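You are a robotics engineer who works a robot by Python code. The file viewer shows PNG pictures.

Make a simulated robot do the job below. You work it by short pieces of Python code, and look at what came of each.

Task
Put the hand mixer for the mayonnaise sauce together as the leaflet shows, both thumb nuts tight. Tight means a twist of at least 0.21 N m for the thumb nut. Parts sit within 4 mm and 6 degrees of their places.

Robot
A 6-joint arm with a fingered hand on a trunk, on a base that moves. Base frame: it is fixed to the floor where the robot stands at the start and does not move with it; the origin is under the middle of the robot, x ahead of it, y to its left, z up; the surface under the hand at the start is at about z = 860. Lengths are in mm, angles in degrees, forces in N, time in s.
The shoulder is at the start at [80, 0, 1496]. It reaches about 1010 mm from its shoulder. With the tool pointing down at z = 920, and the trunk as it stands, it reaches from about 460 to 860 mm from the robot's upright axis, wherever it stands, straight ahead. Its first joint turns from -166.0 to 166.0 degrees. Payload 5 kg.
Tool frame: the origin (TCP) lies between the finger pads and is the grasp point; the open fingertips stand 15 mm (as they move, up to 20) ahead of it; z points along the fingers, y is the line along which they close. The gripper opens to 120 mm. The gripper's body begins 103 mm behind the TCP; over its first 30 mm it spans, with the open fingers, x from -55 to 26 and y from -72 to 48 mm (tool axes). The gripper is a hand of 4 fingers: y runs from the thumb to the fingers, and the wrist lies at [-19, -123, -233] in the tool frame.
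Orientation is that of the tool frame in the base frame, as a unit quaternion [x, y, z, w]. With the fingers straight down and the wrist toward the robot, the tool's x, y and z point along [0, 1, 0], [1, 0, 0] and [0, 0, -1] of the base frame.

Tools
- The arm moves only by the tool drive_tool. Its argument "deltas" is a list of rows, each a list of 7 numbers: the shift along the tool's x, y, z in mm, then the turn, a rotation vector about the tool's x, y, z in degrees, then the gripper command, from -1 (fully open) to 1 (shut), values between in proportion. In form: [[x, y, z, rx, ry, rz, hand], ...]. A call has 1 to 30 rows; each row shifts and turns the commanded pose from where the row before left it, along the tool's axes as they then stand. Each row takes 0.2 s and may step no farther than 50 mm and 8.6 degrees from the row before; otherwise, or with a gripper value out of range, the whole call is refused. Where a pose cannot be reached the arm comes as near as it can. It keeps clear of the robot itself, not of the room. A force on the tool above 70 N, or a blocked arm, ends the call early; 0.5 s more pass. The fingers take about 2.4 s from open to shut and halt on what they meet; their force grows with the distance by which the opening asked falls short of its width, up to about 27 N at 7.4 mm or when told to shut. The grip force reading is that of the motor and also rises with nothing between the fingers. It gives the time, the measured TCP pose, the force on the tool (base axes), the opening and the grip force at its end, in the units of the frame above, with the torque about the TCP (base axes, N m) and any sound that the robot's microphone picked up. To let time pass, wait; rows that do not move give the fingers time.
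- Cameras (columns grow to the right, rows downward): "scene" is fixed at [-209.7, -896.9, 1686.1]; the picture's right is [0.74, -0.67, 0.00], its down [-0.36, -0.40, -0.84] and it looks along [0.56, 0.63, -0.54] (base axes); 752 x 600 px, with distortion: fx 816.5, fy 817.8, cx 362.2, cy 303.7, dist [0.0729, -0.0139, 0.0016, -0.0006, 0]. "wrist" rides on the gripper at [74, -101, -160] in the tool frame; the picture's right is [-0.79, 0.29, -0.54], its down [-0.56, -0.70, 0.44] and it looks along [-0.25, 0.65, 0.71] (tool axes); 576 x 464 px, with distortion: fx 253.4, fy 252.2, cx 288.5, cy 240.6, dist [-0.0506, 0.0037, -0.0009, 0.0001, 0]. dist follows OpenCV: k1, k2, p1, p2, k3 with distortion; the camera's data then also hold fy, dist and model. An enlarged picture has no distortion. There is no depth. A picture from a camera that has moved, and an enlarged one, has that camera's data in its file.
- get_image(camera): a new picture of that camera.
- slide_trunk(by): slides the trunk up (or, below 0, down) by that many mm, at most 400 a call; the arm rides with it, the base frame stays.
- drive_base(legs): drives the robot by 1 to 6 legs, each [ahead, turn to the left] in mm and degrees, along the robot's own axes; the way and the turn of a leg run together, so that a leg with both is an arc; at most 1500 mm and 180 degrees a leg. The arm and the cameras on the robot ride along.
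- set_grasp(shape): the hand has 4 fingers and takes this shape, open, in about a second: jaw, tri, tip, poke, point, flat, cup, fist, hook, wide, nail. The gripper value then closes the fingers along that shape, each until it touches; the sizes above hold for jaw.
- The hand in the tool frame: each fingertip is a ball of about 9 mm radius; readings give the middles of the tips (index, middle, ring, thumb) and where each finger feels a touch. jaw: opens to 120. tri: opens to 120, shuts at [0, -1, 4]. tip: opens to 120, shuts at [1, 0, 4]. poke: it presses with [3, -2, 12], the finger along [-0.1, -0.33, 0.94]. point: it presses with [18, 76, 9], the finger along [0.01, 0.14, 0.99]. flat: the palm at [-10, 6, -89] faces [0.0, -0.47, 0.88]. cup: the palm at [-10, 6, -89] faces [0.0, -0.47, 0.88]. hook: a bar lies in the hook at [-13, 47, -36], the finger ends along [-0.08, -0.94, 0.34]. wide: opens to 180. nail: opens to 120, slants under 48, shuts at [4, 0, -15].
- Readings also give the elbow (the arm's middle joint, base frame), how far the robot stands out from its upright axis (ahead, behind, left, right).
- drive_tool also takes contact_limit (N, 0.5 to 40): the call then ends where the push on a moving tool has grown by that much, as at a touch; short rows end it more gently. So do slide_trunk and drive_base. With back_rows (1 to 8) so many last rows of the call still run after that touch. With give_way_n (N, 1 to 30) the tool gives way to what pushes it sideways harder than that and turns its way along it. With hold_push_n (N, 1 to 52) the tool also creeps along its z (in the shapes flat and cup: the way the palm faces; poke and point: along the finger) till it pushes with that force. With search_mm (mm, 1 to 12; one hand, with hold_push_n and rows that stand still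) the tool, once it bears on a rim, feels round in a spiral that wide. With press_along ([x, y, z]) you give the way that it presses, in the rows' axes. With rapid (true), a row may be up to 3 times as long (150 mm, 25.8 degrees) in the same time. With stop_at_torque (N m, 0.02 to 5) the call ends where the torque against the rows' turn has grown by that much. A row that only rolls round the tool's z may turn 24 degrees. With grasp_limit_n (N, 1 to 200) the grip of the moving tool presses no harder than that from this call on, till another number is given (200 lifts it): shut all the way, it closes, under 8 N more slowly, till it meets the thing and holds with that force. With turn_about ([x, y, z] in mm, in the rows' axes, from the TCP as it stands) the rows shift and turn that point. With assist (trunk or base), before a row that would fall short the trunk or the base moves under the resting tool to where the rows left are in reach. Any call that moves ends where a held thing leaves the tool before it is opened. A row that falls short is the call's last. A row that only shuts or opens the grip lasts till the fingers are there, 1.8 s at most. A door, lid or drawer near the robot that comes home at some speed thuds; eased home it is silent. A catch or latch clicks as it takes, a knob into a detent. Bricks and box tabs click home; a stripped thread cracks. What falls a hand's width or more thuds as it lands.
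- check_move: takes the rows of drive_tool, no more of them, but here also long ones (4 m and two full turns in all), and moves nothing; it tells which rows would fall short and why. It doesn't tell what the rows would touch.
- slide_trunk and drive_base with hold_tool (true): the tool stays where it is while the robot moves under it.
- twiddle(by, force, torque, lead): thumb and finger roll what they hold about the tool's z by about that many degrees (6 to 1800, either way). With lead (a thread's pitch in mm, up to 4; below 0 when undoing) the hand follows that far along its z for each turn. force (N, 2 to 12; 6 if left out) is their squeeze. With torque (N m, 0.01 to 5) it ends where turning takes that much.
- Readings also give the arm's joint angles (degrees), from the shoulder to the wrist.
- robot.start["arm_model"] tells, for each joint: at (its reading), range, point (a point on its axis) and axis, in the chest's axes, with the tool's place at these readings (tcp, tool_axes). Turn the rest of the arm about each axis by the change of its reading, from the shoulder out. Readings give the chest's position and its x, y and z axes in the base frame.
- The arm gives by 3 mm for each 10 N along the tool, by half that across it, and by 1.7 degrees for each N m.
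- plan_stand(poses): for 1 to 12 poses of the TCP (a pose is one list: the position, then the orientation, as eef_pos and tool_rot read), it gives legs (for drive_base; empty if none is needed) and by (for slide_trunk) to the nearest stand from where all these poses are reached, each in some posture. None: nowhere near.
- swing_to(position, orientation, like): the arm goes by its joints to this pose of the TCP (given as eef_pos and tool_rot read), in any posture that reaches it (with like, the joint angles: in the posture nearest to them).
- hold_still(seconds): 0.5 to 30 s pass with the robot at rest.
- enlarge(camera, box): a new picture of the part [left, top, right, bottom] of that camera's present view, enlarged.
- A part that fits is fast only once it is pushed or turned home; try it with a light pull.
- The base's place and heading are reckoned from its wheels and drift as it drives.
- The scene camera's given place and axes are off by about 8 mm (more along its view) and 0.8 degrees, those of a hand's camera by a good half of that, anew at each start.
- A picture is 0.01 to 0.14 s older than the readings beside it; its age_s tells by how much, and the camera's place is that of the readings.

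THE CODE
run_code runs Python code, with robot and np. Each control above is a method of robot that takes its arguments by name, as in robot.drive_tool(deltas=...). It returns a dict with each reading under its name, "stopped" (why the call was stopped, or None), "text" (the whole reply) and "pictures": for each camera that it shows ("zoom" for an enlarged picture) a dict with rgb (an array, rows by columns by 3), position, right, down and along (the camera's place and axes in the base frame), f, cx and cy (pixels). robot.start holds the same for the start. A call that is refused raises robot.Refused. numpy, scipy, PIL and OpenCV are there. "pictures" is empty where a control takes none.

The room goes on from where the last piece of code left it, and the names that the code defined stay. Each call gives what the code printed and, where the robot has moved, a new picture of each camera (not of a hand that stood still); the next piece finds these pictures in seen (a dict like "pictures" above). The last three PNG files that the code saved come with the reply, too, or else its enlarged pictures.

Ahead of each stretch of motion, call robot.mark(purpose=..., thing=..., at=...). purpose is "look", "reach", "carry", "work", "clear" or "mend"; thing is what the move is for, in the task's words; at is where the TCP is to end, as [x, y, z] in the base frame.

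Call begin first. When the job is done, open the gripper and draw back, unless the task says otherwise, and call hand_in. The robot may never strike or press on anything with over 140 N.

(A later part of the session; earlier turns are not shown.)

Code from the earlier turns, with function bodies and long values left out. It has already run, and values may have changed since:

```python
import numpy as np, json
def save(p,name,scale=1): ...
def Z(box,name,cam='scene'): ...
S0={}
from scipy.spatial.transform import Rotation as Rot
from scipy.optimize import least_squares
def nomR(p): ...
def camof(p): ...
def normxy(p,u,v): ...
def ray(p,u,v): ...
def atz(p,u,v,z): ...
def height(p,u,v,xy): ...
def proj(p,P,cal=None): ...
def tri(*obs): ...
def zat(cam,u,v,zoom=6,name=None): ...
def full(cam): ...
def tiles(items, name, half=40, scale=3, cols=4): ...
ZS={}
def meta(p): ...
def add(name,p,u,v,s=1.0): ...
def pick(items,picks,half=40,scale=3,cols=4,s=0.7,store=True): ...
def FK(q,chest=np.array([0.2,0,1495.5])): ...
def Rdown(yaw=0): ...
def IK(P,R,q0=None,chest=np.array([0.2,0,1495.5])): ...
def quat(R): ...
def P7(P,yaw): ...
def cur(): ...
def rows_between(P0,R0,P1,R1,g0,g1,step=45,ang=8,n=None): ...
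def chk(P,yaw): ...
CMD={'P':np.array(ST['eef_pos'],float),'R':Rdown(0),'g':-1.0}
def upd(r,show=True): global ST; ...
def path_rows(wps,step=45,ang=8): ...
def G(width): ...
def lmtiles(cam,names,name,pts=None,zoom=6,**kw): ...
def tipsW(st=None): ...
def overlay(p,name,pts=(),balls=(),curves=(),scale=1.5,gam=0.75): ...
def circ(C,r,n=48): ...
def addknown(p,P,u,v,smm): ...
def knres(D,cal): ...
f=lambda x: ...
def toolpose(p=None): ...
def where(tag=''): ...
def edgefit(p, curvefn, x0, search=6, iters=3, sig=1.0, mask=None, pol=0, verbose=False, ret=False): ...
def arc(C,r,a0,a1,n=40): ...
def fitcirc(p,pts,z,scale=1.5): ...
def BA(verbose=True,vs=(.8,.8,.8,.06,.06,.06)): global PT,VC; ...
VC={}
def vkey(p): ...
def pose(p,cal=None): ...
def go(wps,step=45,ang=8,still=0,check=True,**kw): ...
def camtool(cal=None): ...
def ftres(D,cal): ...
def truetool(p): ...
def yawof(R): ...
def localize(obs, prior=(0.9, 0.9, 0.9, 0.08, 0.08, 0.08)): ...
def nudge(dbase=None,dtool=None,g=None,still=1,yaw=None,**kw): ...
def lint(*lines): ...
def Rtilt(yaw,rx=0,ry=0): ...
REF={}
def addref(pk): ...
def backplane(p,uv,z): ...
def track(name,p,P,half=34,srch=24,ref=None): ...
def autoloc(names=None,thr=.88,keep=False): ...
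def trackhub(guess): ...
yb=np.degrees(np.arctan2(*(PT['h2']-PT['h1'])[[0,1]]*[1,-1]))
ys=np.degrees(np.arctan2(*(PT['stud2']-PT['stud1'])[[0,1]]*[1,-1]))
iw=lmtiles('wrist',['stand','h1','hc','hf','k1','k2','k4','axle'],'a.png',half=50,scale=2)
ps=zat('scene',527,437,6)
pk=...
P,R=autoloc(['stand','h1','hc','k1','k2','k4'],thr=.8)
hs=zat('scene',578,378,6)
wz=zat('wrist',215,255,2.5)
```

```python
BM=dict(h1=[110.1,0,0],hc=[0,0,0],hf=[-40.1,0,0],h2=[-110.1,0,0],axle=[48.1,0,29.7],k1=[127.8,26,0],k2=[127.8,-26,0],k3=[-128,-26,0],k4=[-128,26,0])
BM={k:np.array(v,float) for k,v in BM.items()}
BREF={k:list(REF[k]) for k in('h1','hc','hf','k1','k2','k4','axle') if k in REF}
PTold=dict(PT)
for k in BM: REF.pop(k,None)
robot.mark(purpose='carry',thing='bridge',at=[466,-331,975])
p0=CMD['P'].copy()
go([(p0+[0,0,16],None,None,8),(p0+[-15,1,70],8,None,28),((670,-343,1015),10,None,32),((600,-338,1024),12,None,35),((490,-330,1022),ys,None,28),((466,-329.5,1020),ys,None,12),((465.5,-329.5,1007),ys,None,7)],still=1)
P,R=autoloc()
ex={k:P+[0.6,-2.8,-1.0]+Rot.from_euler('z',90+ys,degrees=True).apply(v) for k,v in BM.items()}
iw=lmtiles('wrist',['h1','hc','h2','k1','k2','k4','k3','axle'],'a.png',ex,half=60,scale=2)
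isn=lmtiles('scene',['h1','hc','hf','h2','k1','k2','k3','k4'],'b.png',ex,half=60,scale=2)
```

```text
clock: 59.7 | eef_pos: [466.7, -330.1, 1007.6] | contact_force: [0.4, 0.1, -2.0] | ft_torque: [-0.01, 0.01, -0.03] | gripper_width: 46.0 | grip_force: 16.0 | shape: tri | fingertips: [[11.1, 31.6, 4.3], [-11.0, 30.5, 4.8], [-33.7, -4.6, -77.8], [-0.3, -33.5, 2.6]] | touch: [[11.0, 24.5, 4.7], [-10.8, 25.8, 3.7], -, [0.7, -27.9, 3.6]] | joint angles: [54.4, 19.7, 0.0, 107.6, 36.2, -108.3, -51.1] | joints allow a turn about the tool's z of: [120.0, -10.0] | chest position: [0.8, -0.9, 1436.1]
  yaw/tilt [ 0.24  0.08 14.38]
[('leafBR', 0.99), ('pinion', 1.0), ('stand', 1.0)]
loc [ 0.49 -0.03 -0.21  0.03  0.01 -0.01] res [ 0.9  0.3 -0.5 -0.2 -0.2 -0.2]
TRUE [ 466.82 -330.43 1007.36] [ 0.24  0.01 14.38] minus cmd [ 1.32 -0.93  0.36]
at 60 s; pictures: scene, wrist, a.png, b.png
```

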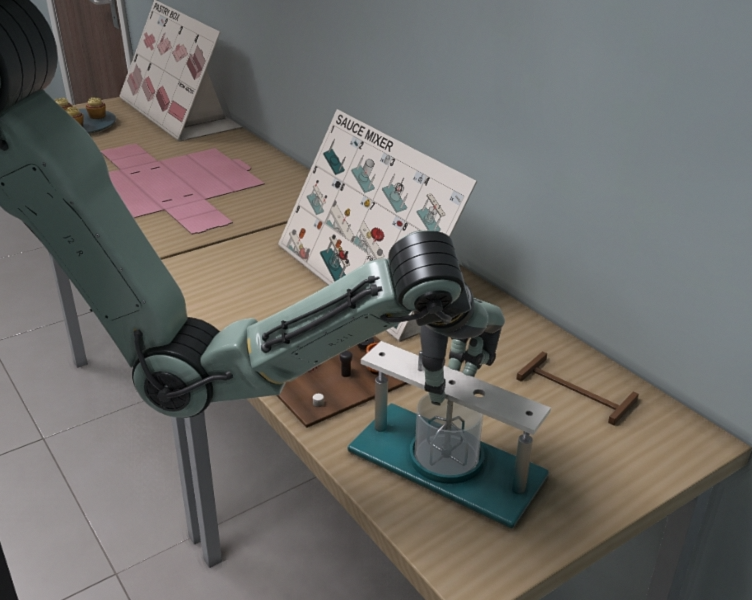

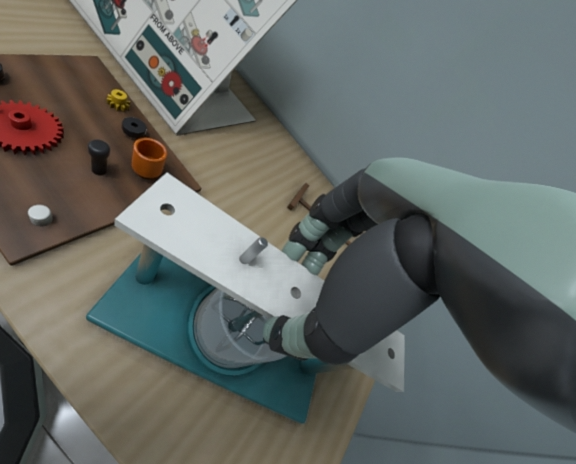

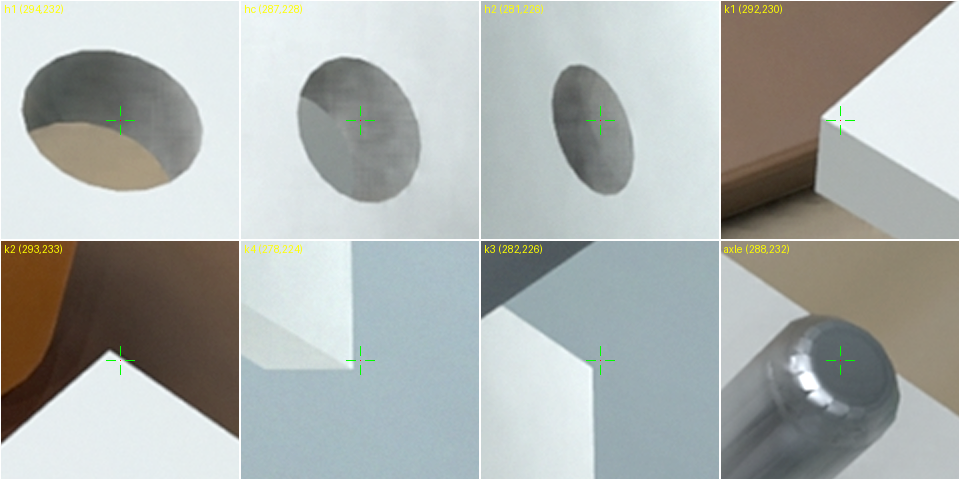

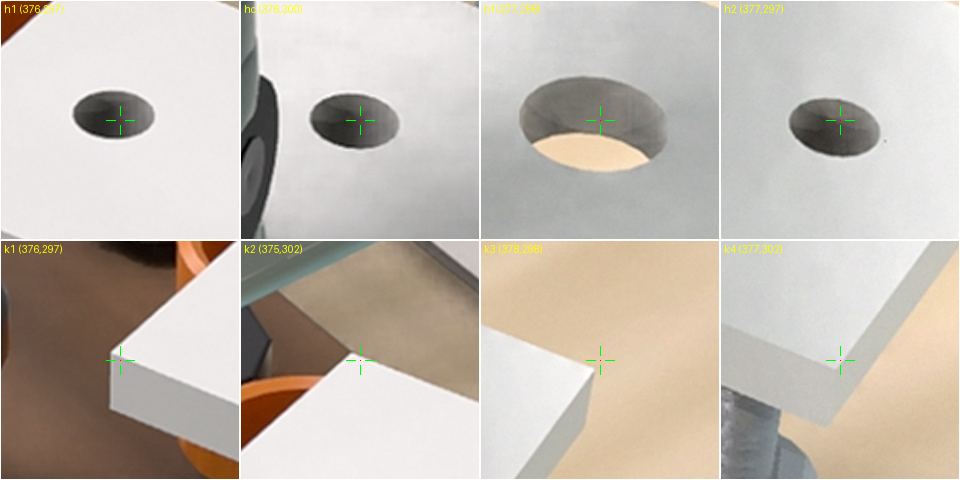

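```python
pw=pick(iw,dict(h1=(112,120),hc=(359,130),h2=(593,130),k1=(821,117),k2=(110,350),k4=(353,368),k3=(593,367)),half=60,scale=2,store=False)
ps=pick(isn,dict(h1=(114,115),hc=(355,122),hf=(593,124),h2=(834,127),k1=(111,352),k2=(353,352),k3=(594,369),k4=(835,368)),half=60,scale=2,store=False)
def fitbridge(pw,ps,x0):
    obs=[(k,*v) for k,v in pw.items()]+[(k,*v) for k,v in ps.items()]
    def Pb(x,k): return x[:3]+(Rot.from_rotvec(np.radians([x[3],x[4],0]))*Rot.from_euler('z',90+x[5],degrees=True)).apply(BM[k])
    s=least_squares(lambda x:np.ravel([proj(p,Pb(x,k))-[u,v] for k,p,u,v in obs]),x0,loss='soft_l1');x=s.x
    print('bridge',x,'rms',np.sqrt(np.mean(s.fun**2)).round(2))
    print('h1->stud1',PT['stud1']-Pb(x,'h1'),'h2->stud2',PT['stud2']-Pb(x,'h2'));return x,Pb
xb,Pb=fitbridge(pw,ps,[*ex['hc'],0,0,ys])
for k in pw:
    if k in ps: print(k,tri(pw[k],ps[k]),Pb(xb,k))
hs=zat('scene',452,400,4);overlay(hs,'c.png',pts=[PT['stud1'],PT['stud2'],[466.5,-333.3,990.7]])
```

```text
bridge [ 466.4  -333.35 1006.92    0.52    0.19   14.52] rms 0.6
h1->stud1 [  0.38  -0.17 -20.82] h2->stud2 [ -0.11  -0.16 -18.75]
h1 (array([ 438.79, -226.92, 1007.88]), [0.03, 0.03]) [ 438.8  -226.77 1007.97]
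hc (array([ 466.42, -333.42, 1006.75]), [0.05, 0.05]) [ 466.4  -333.35 1006.92]
h2 (array([ 493.89, -439.86, 1005.9 ]), [0.01, 0.01]) [ 493.99 -439.93 1005.86]
k1 (array([ 409.09, -216.08, 1008.26]), [0.12, 0.12]) [ 409.19 -216.16 1008.16]
k2 (array([ 459.54, -203.11, 1008.2 ]), [0.0, 0.0]) [ 459.53 -203.12 1008.11]
k4 (array([ 473.37, -463.71, 1005.76]), [0.07, 0.07]) [ 473.31 -463.78 1005.71]
k3 (array([ 523.66, -450.74, 1005.69]), [0.15, 0.15]) [ 523.65 -450.74 1005.67]
at 60 s; pictures: c.png
```

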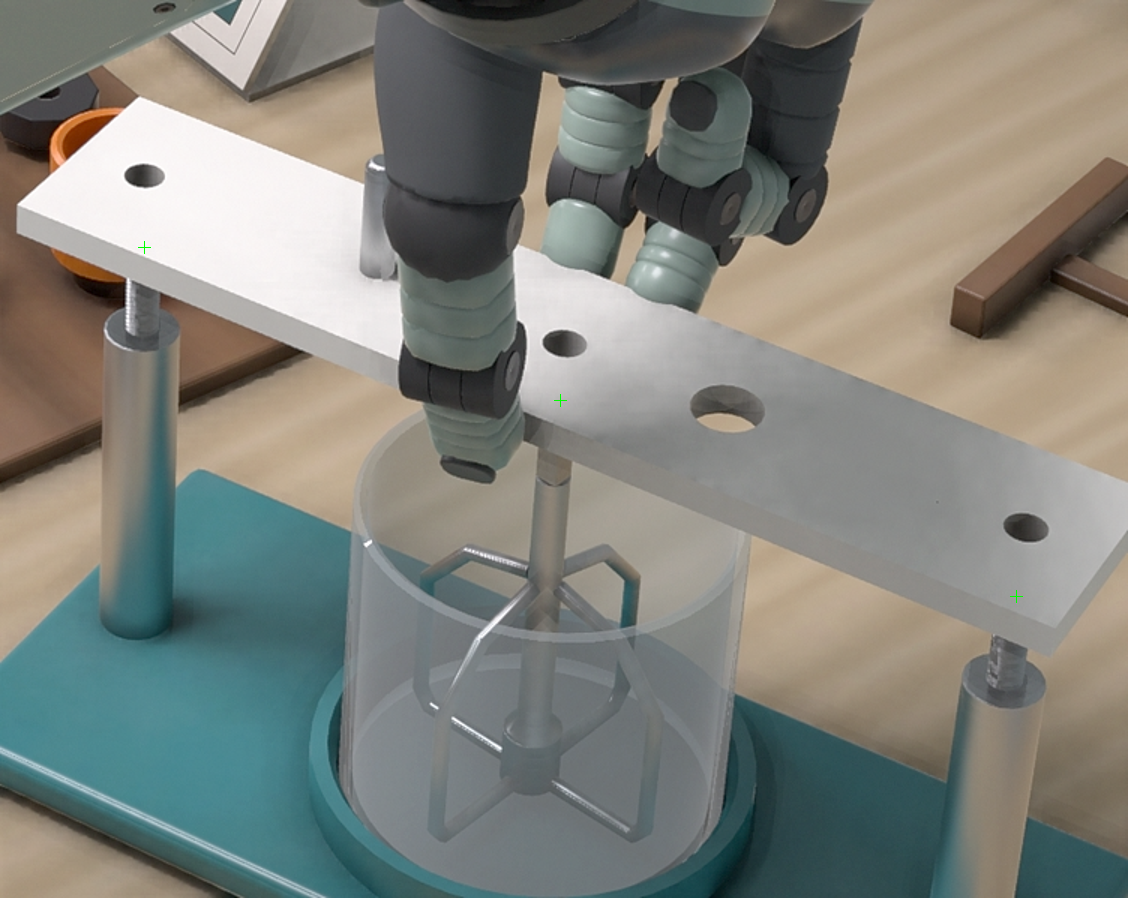

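```python
BR_W={k:pw[k] for k in pw};BR_S={k:ps[k] for k in ps}
def trackbridge(x):
    Fw=full('wrist');Fs=full('scene');out=[]
    for F,cam,ref in((Fw,'wrist',BR_W),(Fs,'scene',BR_S)):
        o={}
        for k,rf in ref.items():
            Pk=Pb(x,k);p=zat(cam,*proj(F,Pk));o0=Pb(xb,k)
            # reference was taken at another height: shift its plane accordingly
            pr=dict(rf[0]);pr['position']=np.array(pr['position'])+(Pk-o0);pr['cam']=cam
            if cam=='wrist': VC[vkey(pr)]=VC.get(vkey(rf[0]),np.zeros(6))
            t=track(k,p,Pk,half=40,srch=24,ref=(pr,rf[1],rf[2]))
            if t and t[2]>.75: o[k]=(p,t[0],t[1])
        out.append(o);print(cam,list(o))
    return fitbridge(out[0],out[1],x)[0]
p0=CMD['P'].copy()
r=go([(p0+[0,0,-33],None,None,2.2)],contact_limit=4,check=False)
P2,R2=autoloc(['leafBR','pinion','stand','nut2'])
x=xb.copy();x[:3]+=P2-P;x=trackbridge(x)
hs=zat('scene',452,415,4);overlay(hs,'c.png')
```

```text
clock: 61.8 | eef_pos: [467.4, -329.8, 995.0] | contact_force: [0.6, -0.1, 0.4] | ft_torque: [-0.03, -0.03, -0.01] | gripper_width: 45.8 | grip_force: 15.6 | shape: tri | fingertips: [[11.8, 30.7, 5.1], [-11.3, 31.0, 4.4], [-33.7, -4.6, -77.8], [1.0, -33.6, 4.4]] | touch: [[11.7, 25.2, 4.4], [-11.8, 24.6, 5.4], -, [0.9, -26.3, 4.0]] | joint angles: [54.3, 18.9, 0.0, 106.6, 35.9, -106.7, -52.2] | joints allow a turn about the tool's z of: [120.0, -20.0] | chest position: [0.6, -0.8, 1436.0] | stopped in row 8: the force on the tool changed by as much as was asked; the commanded pose now lies on the row's line, as far along as the tool got
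  yaw/tilt [ 0.16  0.   14.38]
[('leafBR', 0.98), ('pinion', 1.0), ('stand', 1.0)]
loc [-0.09  0.08 -0.77  0.08 -0.03 -0.05] res [ 1.3  0.9 -0.8 -0.3 -0.4 -0.7]
TRUE [ 467.4  -329.76  996.06] [ 0.08  0.01 14.3 ] minus cmd [ 1.9  -0.26  1.06]
wrist ['h1', 'hc', 'h2', 'k1', 'k2', 'k4', 'k3']
scene ['h1', 'hc', 'hf', 'h2', 'k1', 'k2', 'k3', 'k4']
bridge [ 466.68 -332.61  995.47   -0.05    0.31   13.34] rms 1.33
h1->stud1 [-2.1  -1.46 -8.36] h2->stud2 [ 1.8  -0.35 -8.32]
at 62 s; pictures: scene, wrist, c.png
```

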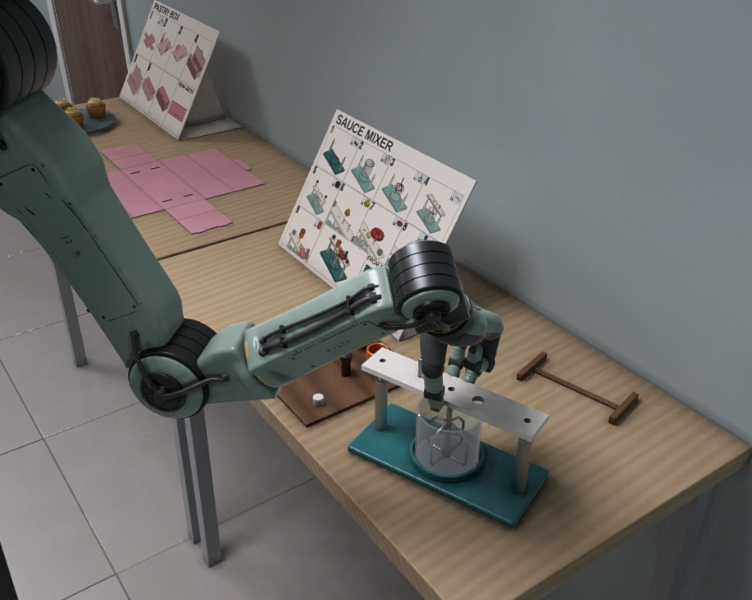

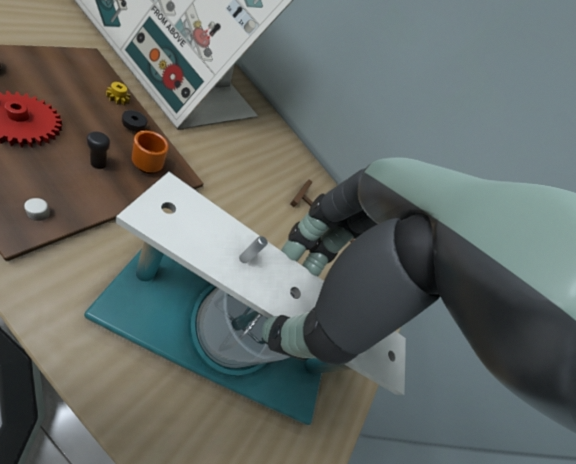

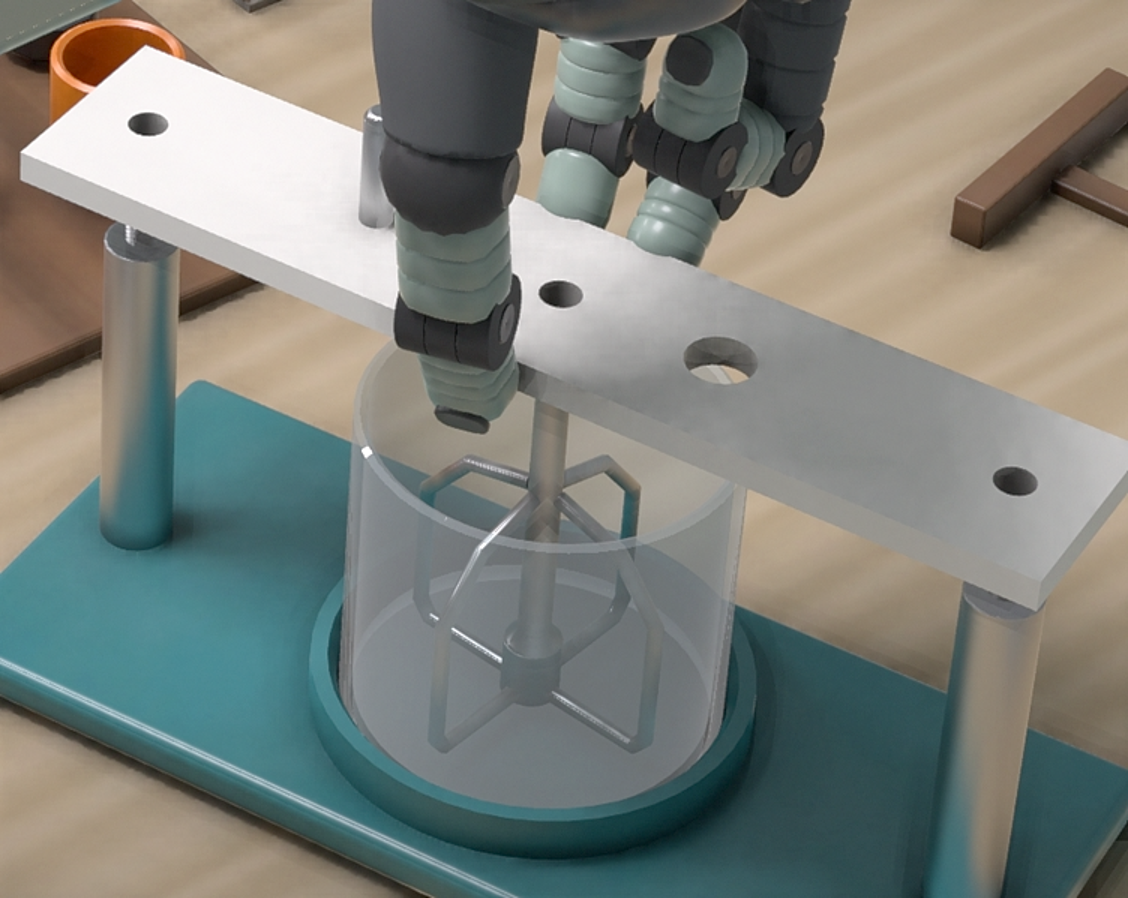

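```python
robot.mark(purpose='mend',thing='bridge',at=[466,-331,975])
yw=ys+1.05
nudge(dbase=[-0.2,-0.8,1.4],yaw=yw,still=2)
P3,R3=autoloc(['leafBR','pinion','stand'])
x[:3]+=P3-P2;x[5]+=1;x=trackbridge(x)
hs=zat('scene',452,415,4);overlay(hs,'c.png')
```

```text
clock: 62.4 | eef_pos: [466.1, -331.3, 996.3] | contact_force: [-0.3, 0.0, -1.0] | mean force: [-0.29, 0.1, -1.16] | ft_torque: [-0.02, -0.03, -0.06] | gripper_width: 45.4 | grip_force: 16.0 | shape: tri | fingertips: [[11.8, 30.7, 5.1], [-11.3, 31.0, 4.4], [-33.7, -4.6, -77.8], [0.0, -33.6, 4.2]] | touch: [[12.4, 25.3, 4.9], [-12.3, 25.2, 5.2], -, [0.1, -27.0, 4.4]] | joint angles: [54.4, 19.3, 0.0, 106.3, 36.3, -107.3, -52.9] | joints allow a turn about the tool's z of: [120.0, -20.0] | chest position: [0.6, -1.0, 1436.0]
  yaw/tilt [ 0.16  0.   15.27]
[('leafBR', 0.98), ('pinion', 1.0), ('stand', 1.0)]
loc [ 1.63  0.82  0.8  -0.05  0.06  0.  ] res [ 1.   0.7 -0.2 -0.4 -0.4 -0.1]
TRUE [ 467.2  -330.39  997.27] [ 0.14 -0.04 15.26] minus cmd [ 1.9  -0.09  0.87]
wrist ['h1', 'hc', 'h2', 'k1', 'k2', 'k4', 'k3']
scene ['h1', 'hc', 'hf', 'h2', 'k1', 'k2', 'k3', 'k4']
bridge [ 466.68 -333.52  996.56    1.74    0.8    14.93] rms 0.71
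h1->stud1 [  0.83   0.25 -13.04] h2->stud2 [-1.14 -0.24 -5.82]
at 62 s; pictures: scene, wrist, c.png
```

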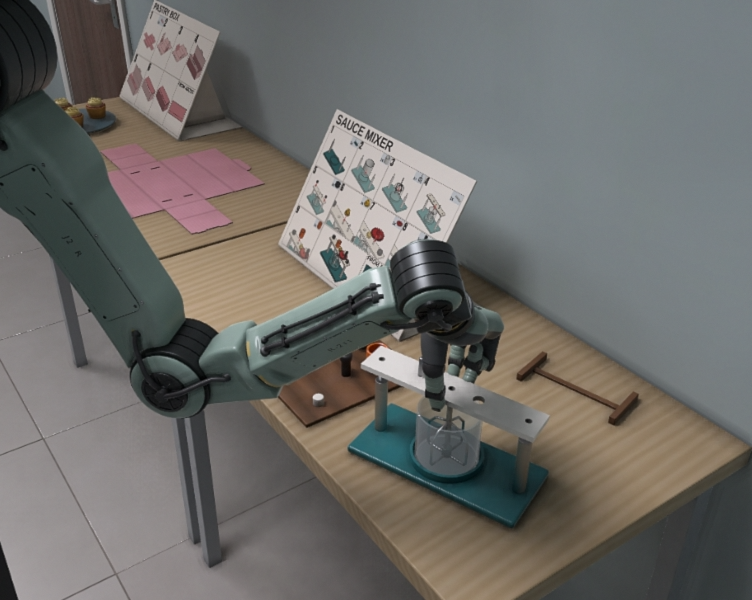

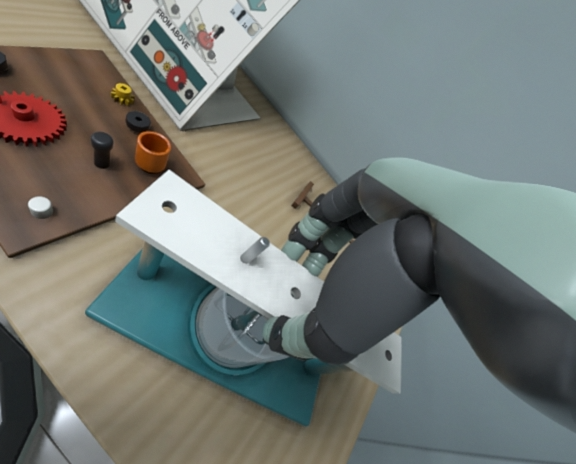

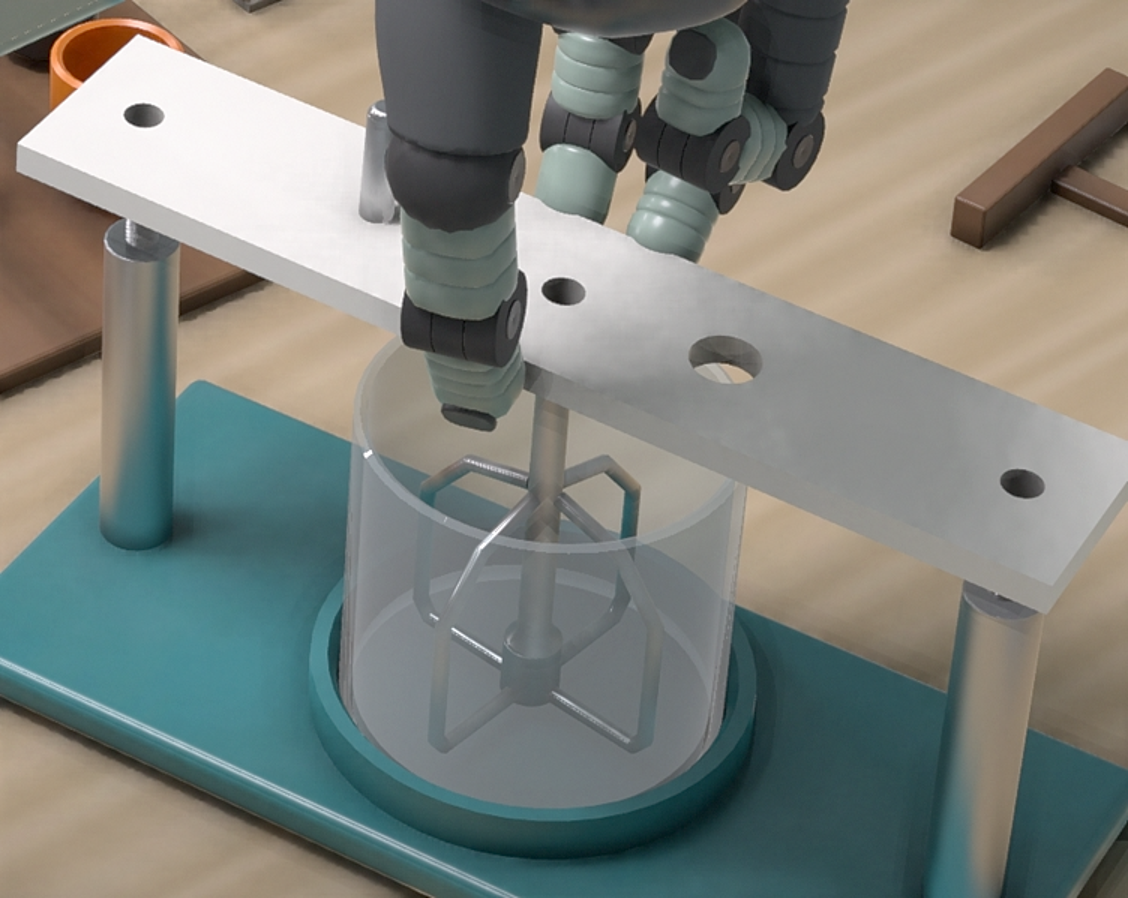

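```python
robot.mark(purpose='carry',thing='bridge',at=[466,-331,975])
p0=CMD['P'].copy();Rl=Rtilt(yw-0.35,-1.3,-0.5)
r=go([(p0+[-0.1,0,-5],Rl,None,1.7),(p0+[-0.1,0,-22],Rl,None,2.2)],contact_limit=4,check=False)
P4,R4=autoloc(['leafBR','pinion','stand'])
x[:3]+=P4-P3;x[3:]=[0.3,0.3,14.4];x=trackbridge(x)
hs=zat('scene',452,415,4);overlay(hs,'c.png')
```

```text
clock: 65.0 | eef_pos: [467.0, -330.3, 974.1] | contact_force: [-0.4, 0.5, -0.9] | ft_torque: [0.0, 0.0, 0.01] | gripper_width: 45.4 | grip_force: 15.8 | shape: tri | fingertips: [[11.8, 30.7, 5.1], [-11.3, 31.0, 4.4], [-33.7, -4.6, -77.8], [0.0, -34.1, 3.0]] | touch: [[11.7, 24.8, 5.6], [-12.5, 24.2, 5.1], -, [0.5, -28.0, 4.0]] | joint angles: [54.3, 17.1, 0.0, 105.2, 35.3, -103.5, -55.6] | joints allow a turn about the tool's z of: [130.0, -20.0] | chest position: [0.7, -0.9, 1436.1]
  yaw/tilt [-1.06 -0.41 15.27]
[('leafBR', 0.97), ('pinion', 0.98), ('stand', 0.99)]
loc [ 0.59 -0.17 -0.56  0.07  0.01 -0.01] res [ 1.1  0.9 -0.6 -0.4 -0.3 -0.5]
TRUE [ 467.38 -331.19  974.03] [-1.09 -0.46 15.16] minus cmd [ 2.18 -0.89 -0.37]
wrist ['k1', 'k2', 'k4', 'k3']
scene ['hf', 'k1', 'k2', 'k3']
bridge [ 466.96 -334.13  973.36    0.2     0.07   14.89] rms 0.88
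h1->stud1 [ 0.5   0.78 13.39] h2->stud2 [-1.36  0.44 14.16]
at 65 s; pictures: scene, wrist, c.png
```

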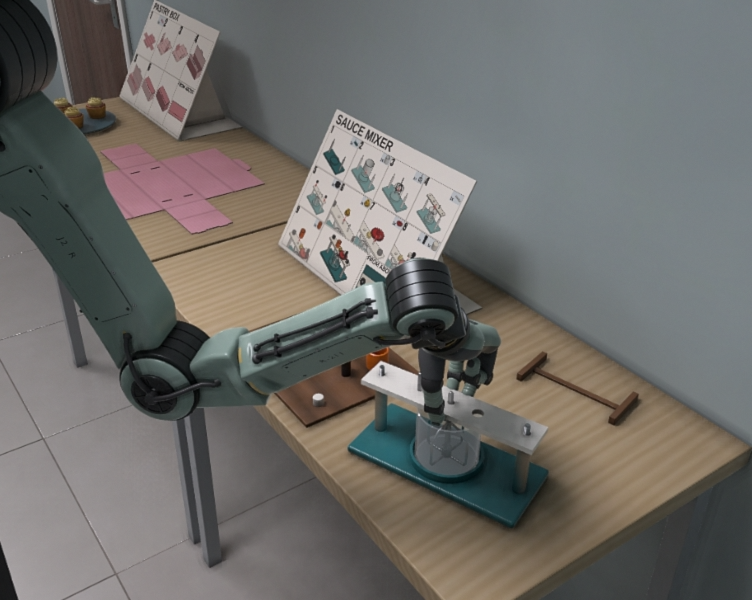

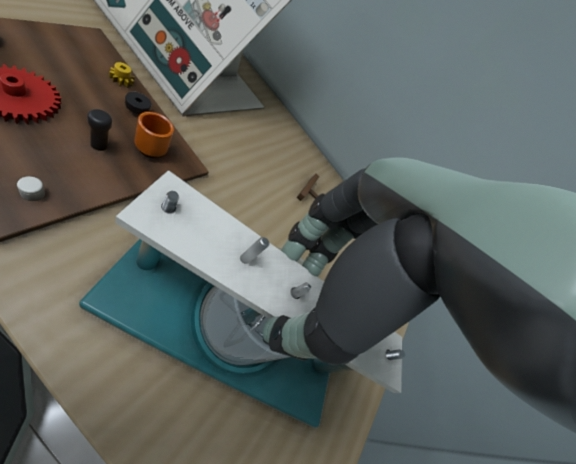

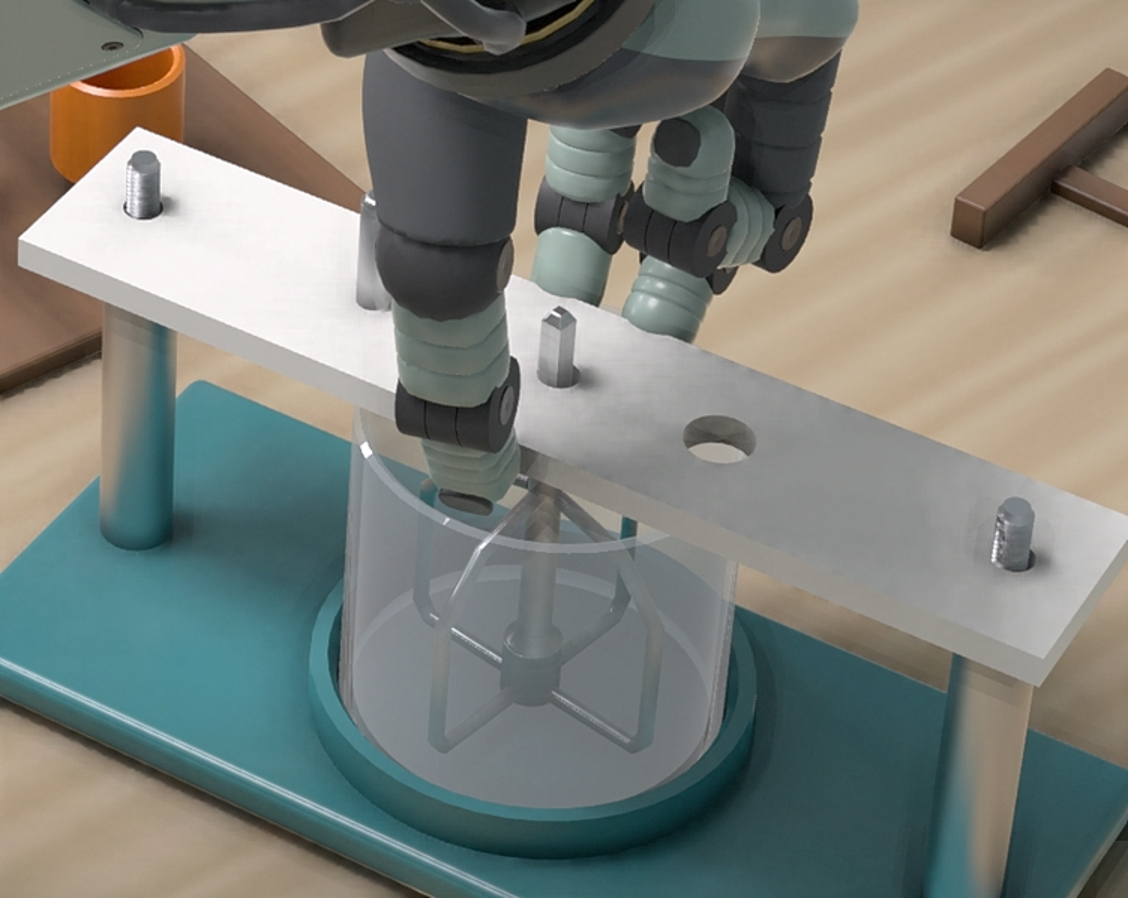

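```python
TW={}
TW['gear']=zat('wrist',30,92,6);TW['cap']=zat('wrist',32,188,6);TW['knob']=zat('wrist',118,125,5)
robot.mark(purpose='clear',thing='bridge',at=[466,-325,1020])
p0=CMD['P'].copy()
r=robot.drive_tool(deltas=[[0,0,0,0,0,0,G(50)],[0,0,0,0,0,0,G(56)],[0,0,-2,0,0,0,G(60)]]);upd(r);CMD['g']=G(60);CMD['P']=p0+CMD['R']@[0,0,-2]
go([(p0+[0,0,30],ys,G(66),15),((468,-318,1022),10,G(66),20)])
overlay(TW['gear'],'a.png');overlay(TW['knob'],'b.png')
hs=zat('scene',452,415,4);overlay(hs,'c.png')
```

```text
clock: 66.7 | eef_pos: [467.1, -330.3, 976.0] | contact_force: [0.6, -0.1, 0.4] | ft_torque: [0.0, 0.0, 0.01] | gripper_width: 59.3 | grip_force: 0.2 | shape: tri | fingertips: [[12.5, 38.4, 5.2], [-12.6, 38.7, 5.9], [-33.2, -7.7, -67.6], [0.0, -40.6, 4.4]] | joint angles: [54.4, 17.2, 0.0, 105.6, 35.4, -103.8, -55.4] | joints allow a turn about the tool's z of: [130.0, -20.0] | chest position: [0.6, -0.8, 1436.1]
  yaw/tilt [-1.14 -0.49 15.27]
clock: 68.0 | eef_pos: [469.0, -319.6, 1022.9] | contact_force: [-0.2, -0.3, 0.1] | ft_torque: [-0.01, -0.03, 0.0] | gripper_width: 64.3 | grip_force: 0.1 | shape: tri | fingertips: [[11.9, 40.8, 5.0], [-12.3, 41.0, 4.9], [-32.4, -8.0, -65.9], [0.6, -43.5, 3.6]] | joint angles: [53.0, 18.8, 0.0, 112.0, 34.4, -108.5, -45.4] | joints allow a turn about the tool's z of: [110.0, -10.0] | chest position: [0.6, -0.9, 1436.1]
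  yaw/tilt [0.   0.16 9.98]
at 68 s; pictures: scene, wrist, a.png, b.png, c.png
```

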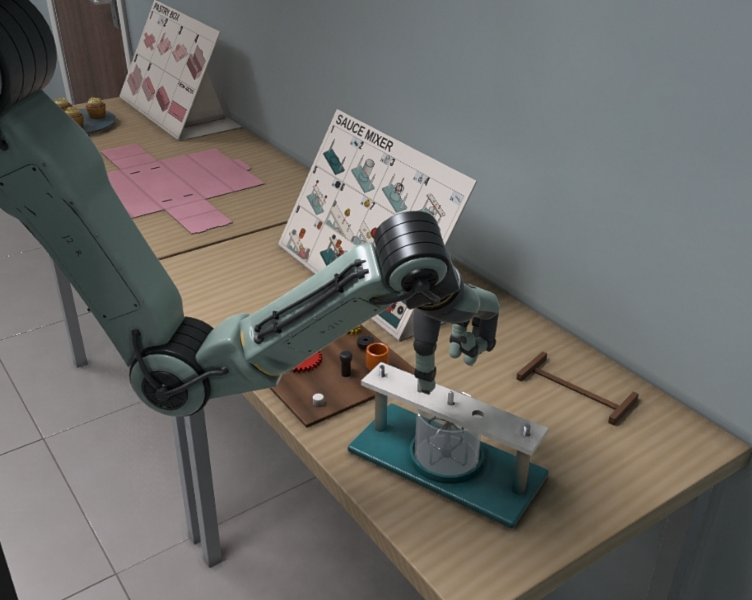

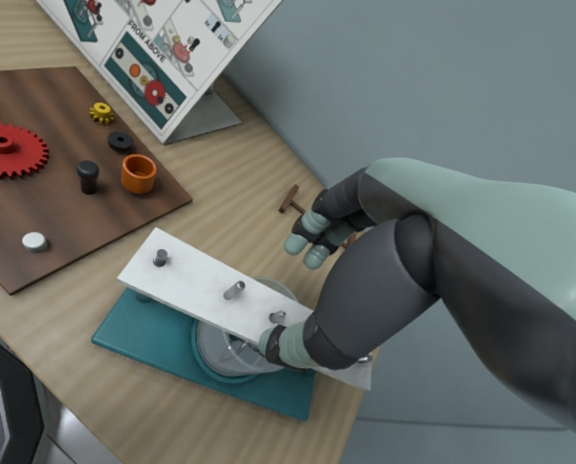

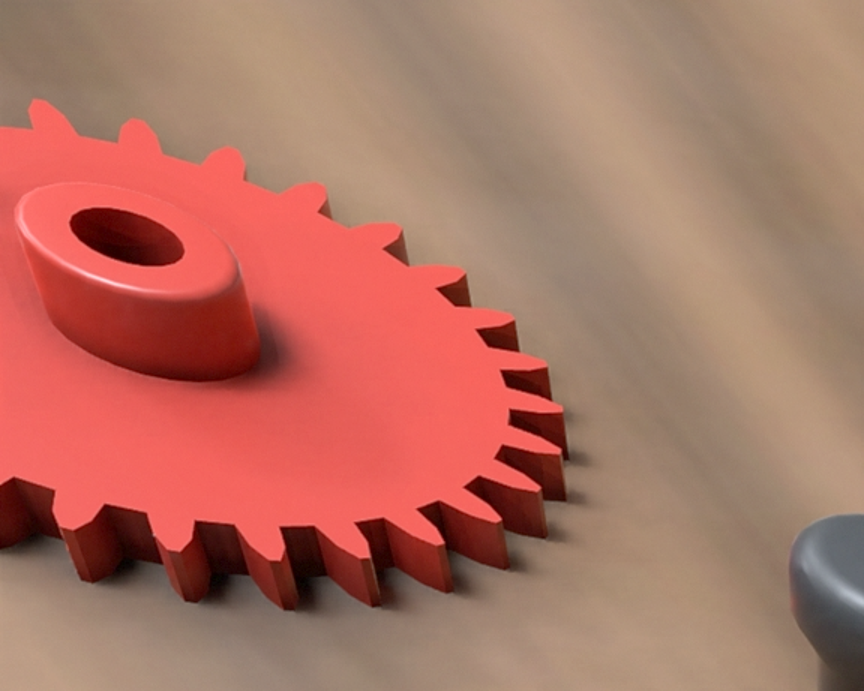

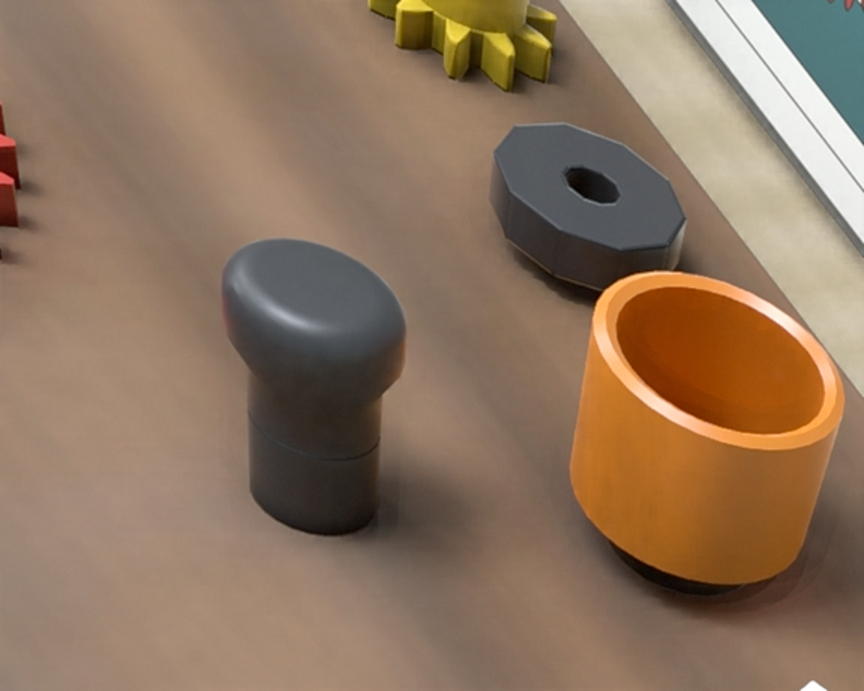

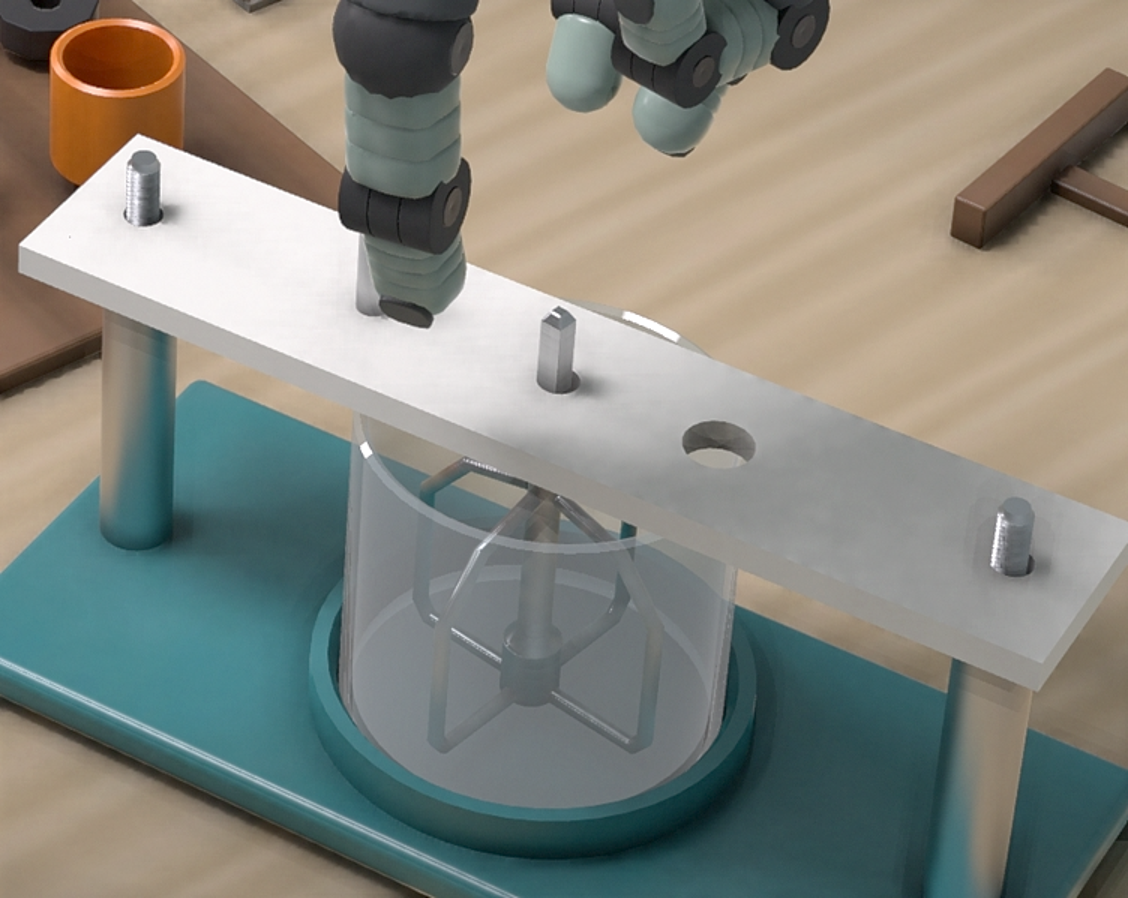

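```python
g=TW['gear'];kp=TW['knob'];sg=S0['gear'];sp=S0['pin']
print('gear hub',tri((g,f(126),f(237)),(sg,371.5,324)))
print('knob top',tri((kp,f(305),f(283)),(sp,218,339)))
print('funnel top',tri((kp,f(718),f(358)),(sp,479,307)))
print('nut2',tri((kp,f(592),f(185)),(sp,380,229)))
# nut outlines on their top plane
n2=np.array([atz(kp,f(u),f(v),883.4) for u,v in[(494,154),(515,125),(563,124),(622,146),(668,180),(686,218),(668,247),(617,250),(553,227),(507,190)]]);c2=n2.mean(0)
print(c2,np.linalg.norm(n2-c2,axis=1),np.degrees(np.arctan2(*(n2-c2)[:,[1,0]].T))%36)
n1=np.array([atz(sg,u,v,883.4) for u,v in[(72,124),(87,97),(128,79),(179,79),(218,96),(231,122),(216,149),(172,166),(122,166),(83,150)]]);c1=n1.mean(0)
print(c1,np.linalg.norm(n1-c1,axis=1),np.degrees(np.arctan2(*(n1-c1)[:,[1,0]].T))%36)
print('nut side bottom',height(sg,172,208,n1[7]),height(kp,f(553),f(276),n2[8]))
print('mat top',tri((ZS['matC'],376+(838-840)/3,300+(319-360)/3),(full('wrist'),192,200)))
print(chk([*c1[:2],882],0),chk([*c1[:2],882],-18),chk([*c1[:2],882],18))
```

```text
gear hub (array([458.81,  -8.96, 887.5 ]), [0.03, 0.03])
knob top (array([487.63, -92.35, 912.7 ]), [0.26, 0.26])
funnel top (array([ 538.25, -112.33,  906.71]), [0.04, 0.04])
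nut2 (array([565.73, -53.52, 881.78]), [0.23, 0.23])
[564.13 -55.3  883.4 ] [14.53 14.86 14.67 14.51 15.1  15.17 15.3  14.93 14.82 14.9 ] [33.61 30.59 32.54 31.39 32.43 33.24 31.64 31.01 28.88 30.32]
[471.12  73.53 883.4 ] [14.69 15.3  15.6  15.16 14.83 14.97 15.52 15.17 14.87 14.91] [32.29 32.55 33.17 32.8  31.23 31.23 32.29 32.16 32.27 31.83]
nut side bottom [465.08  59.73 873.95] [551.82 -63.08 873.18]
mat top (array([ 583.42, -169.24,  864.42]), [1.25, 1.25])
every row is in reach
fingertips at the last pose, as now bent (base frame): [[512.0, 87.0, 877.0], [512.0, 63.0, 877.0], [463.0, 42.0, 948.0], [428.0, 75.0, 878.0]] every row is in reach
fingertips at the last pose, as now bent (base frame): [[514.0, 73.0, 877.0], [507.0, 51.0, 877.0], [454.0, 46.0, 948.0], [431.0, 88.0, 878.0]] every row is in reach
fingertips at the last pose, as now bent (base frame): [[507.0, 99.0, 877.0], [514.0, 76.0, 877.0], [474.0, 41.0, 948.0], [431.0, 61.0, 878.0]]
at 68 s; pictures: scene, wrist
```

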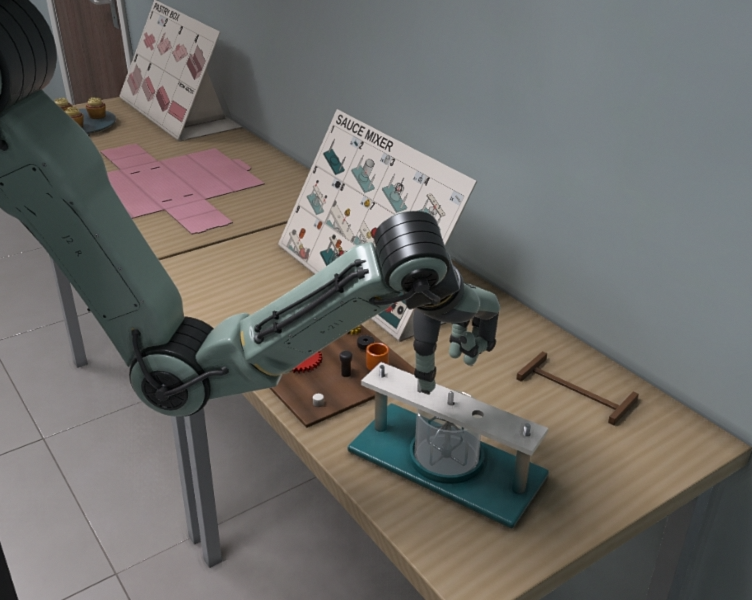

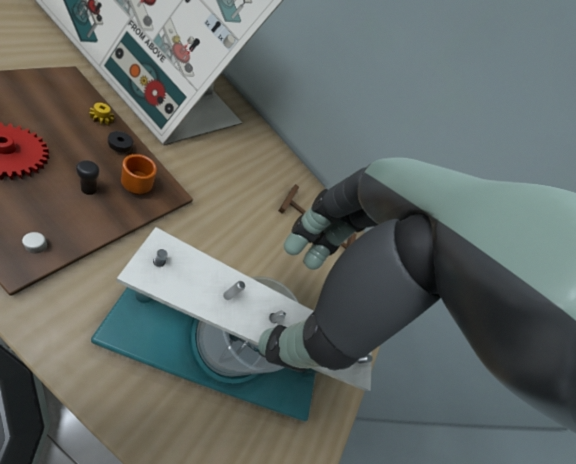

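```python
robot.mark(purpose='reach',thing='thumb nut',at=[471,73.5,883])
upd(robot.set_grasp(shape='tip'));CMD['g']=-1.0
go([((470,-180,1026),11,G(90)),((471,30,965),14,G(50)),((471,73.5,925),14,G(46),30),((471,73.5,903),14,G(46),22)],still=1)
P,R=autoloc(['leafBR','leafBL','pinion','pinkA','pinkC','stand'],thr=.8)
wn=zat('wrist',270,305,6);overlay(wn,'b.png',curves=[circ([*c1[:2],883.4],15,10)],pts=[c1])
sn=zat('scene',276,330,6);overlay(sn,'c.png',pts=[c1])
```

```text
clock: 68.9 | eef_pos: [469.0, -319.7, 1023.3] | contact_force: [-0.3, -0.3, 0.8] | ft_torque: [-0.02, -0.02, 0.0] | gripper_width: 112.8 | grip_force: 0.0 | shape: tip | fingertips: [[0.0, 67.7, 3.0], [-12.4, -3.9, -51.1], [-32.4, -8.0, -65.9], [0.0, -69.9, 0.9]] | joint angles: [53.0, 18.9, 0.0, 112.0, 34.5, -108.5, -45.4] | chest position: [0.6, -0.8, 1436.1]
  yaw/tilt [-0.08  0.08 10.14]
clock: 72.0 | eef_pos: [470.3, 71.8, 904.4] | contact_force: [-0.3, -0.2, -0.1] | ft_torque: [0.02, -0.01, 0.0] | gripper_width: 46.3 | grip_force: 0.1 | shape: tip | fingertips: [[0.2, 31.5, 4.6], [-11.5, -4.1, -56.4], [-32.4, -8.0, -65.9], [-0.3, -32.6, 3.0]] | joint angles: [-4.9, -12.1, 0.0, 127.0, 5.5, -78.3, -8.5] | joints allow a turn about the tool's z of: [80.0, -80.0] | chest position: [0.6, -0.6, 1436.1]
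  yaw/tilt [-0.08 -0.08 14.13]
[]
at 72 s; pictures: scene, wrist, b.png, c.png
```

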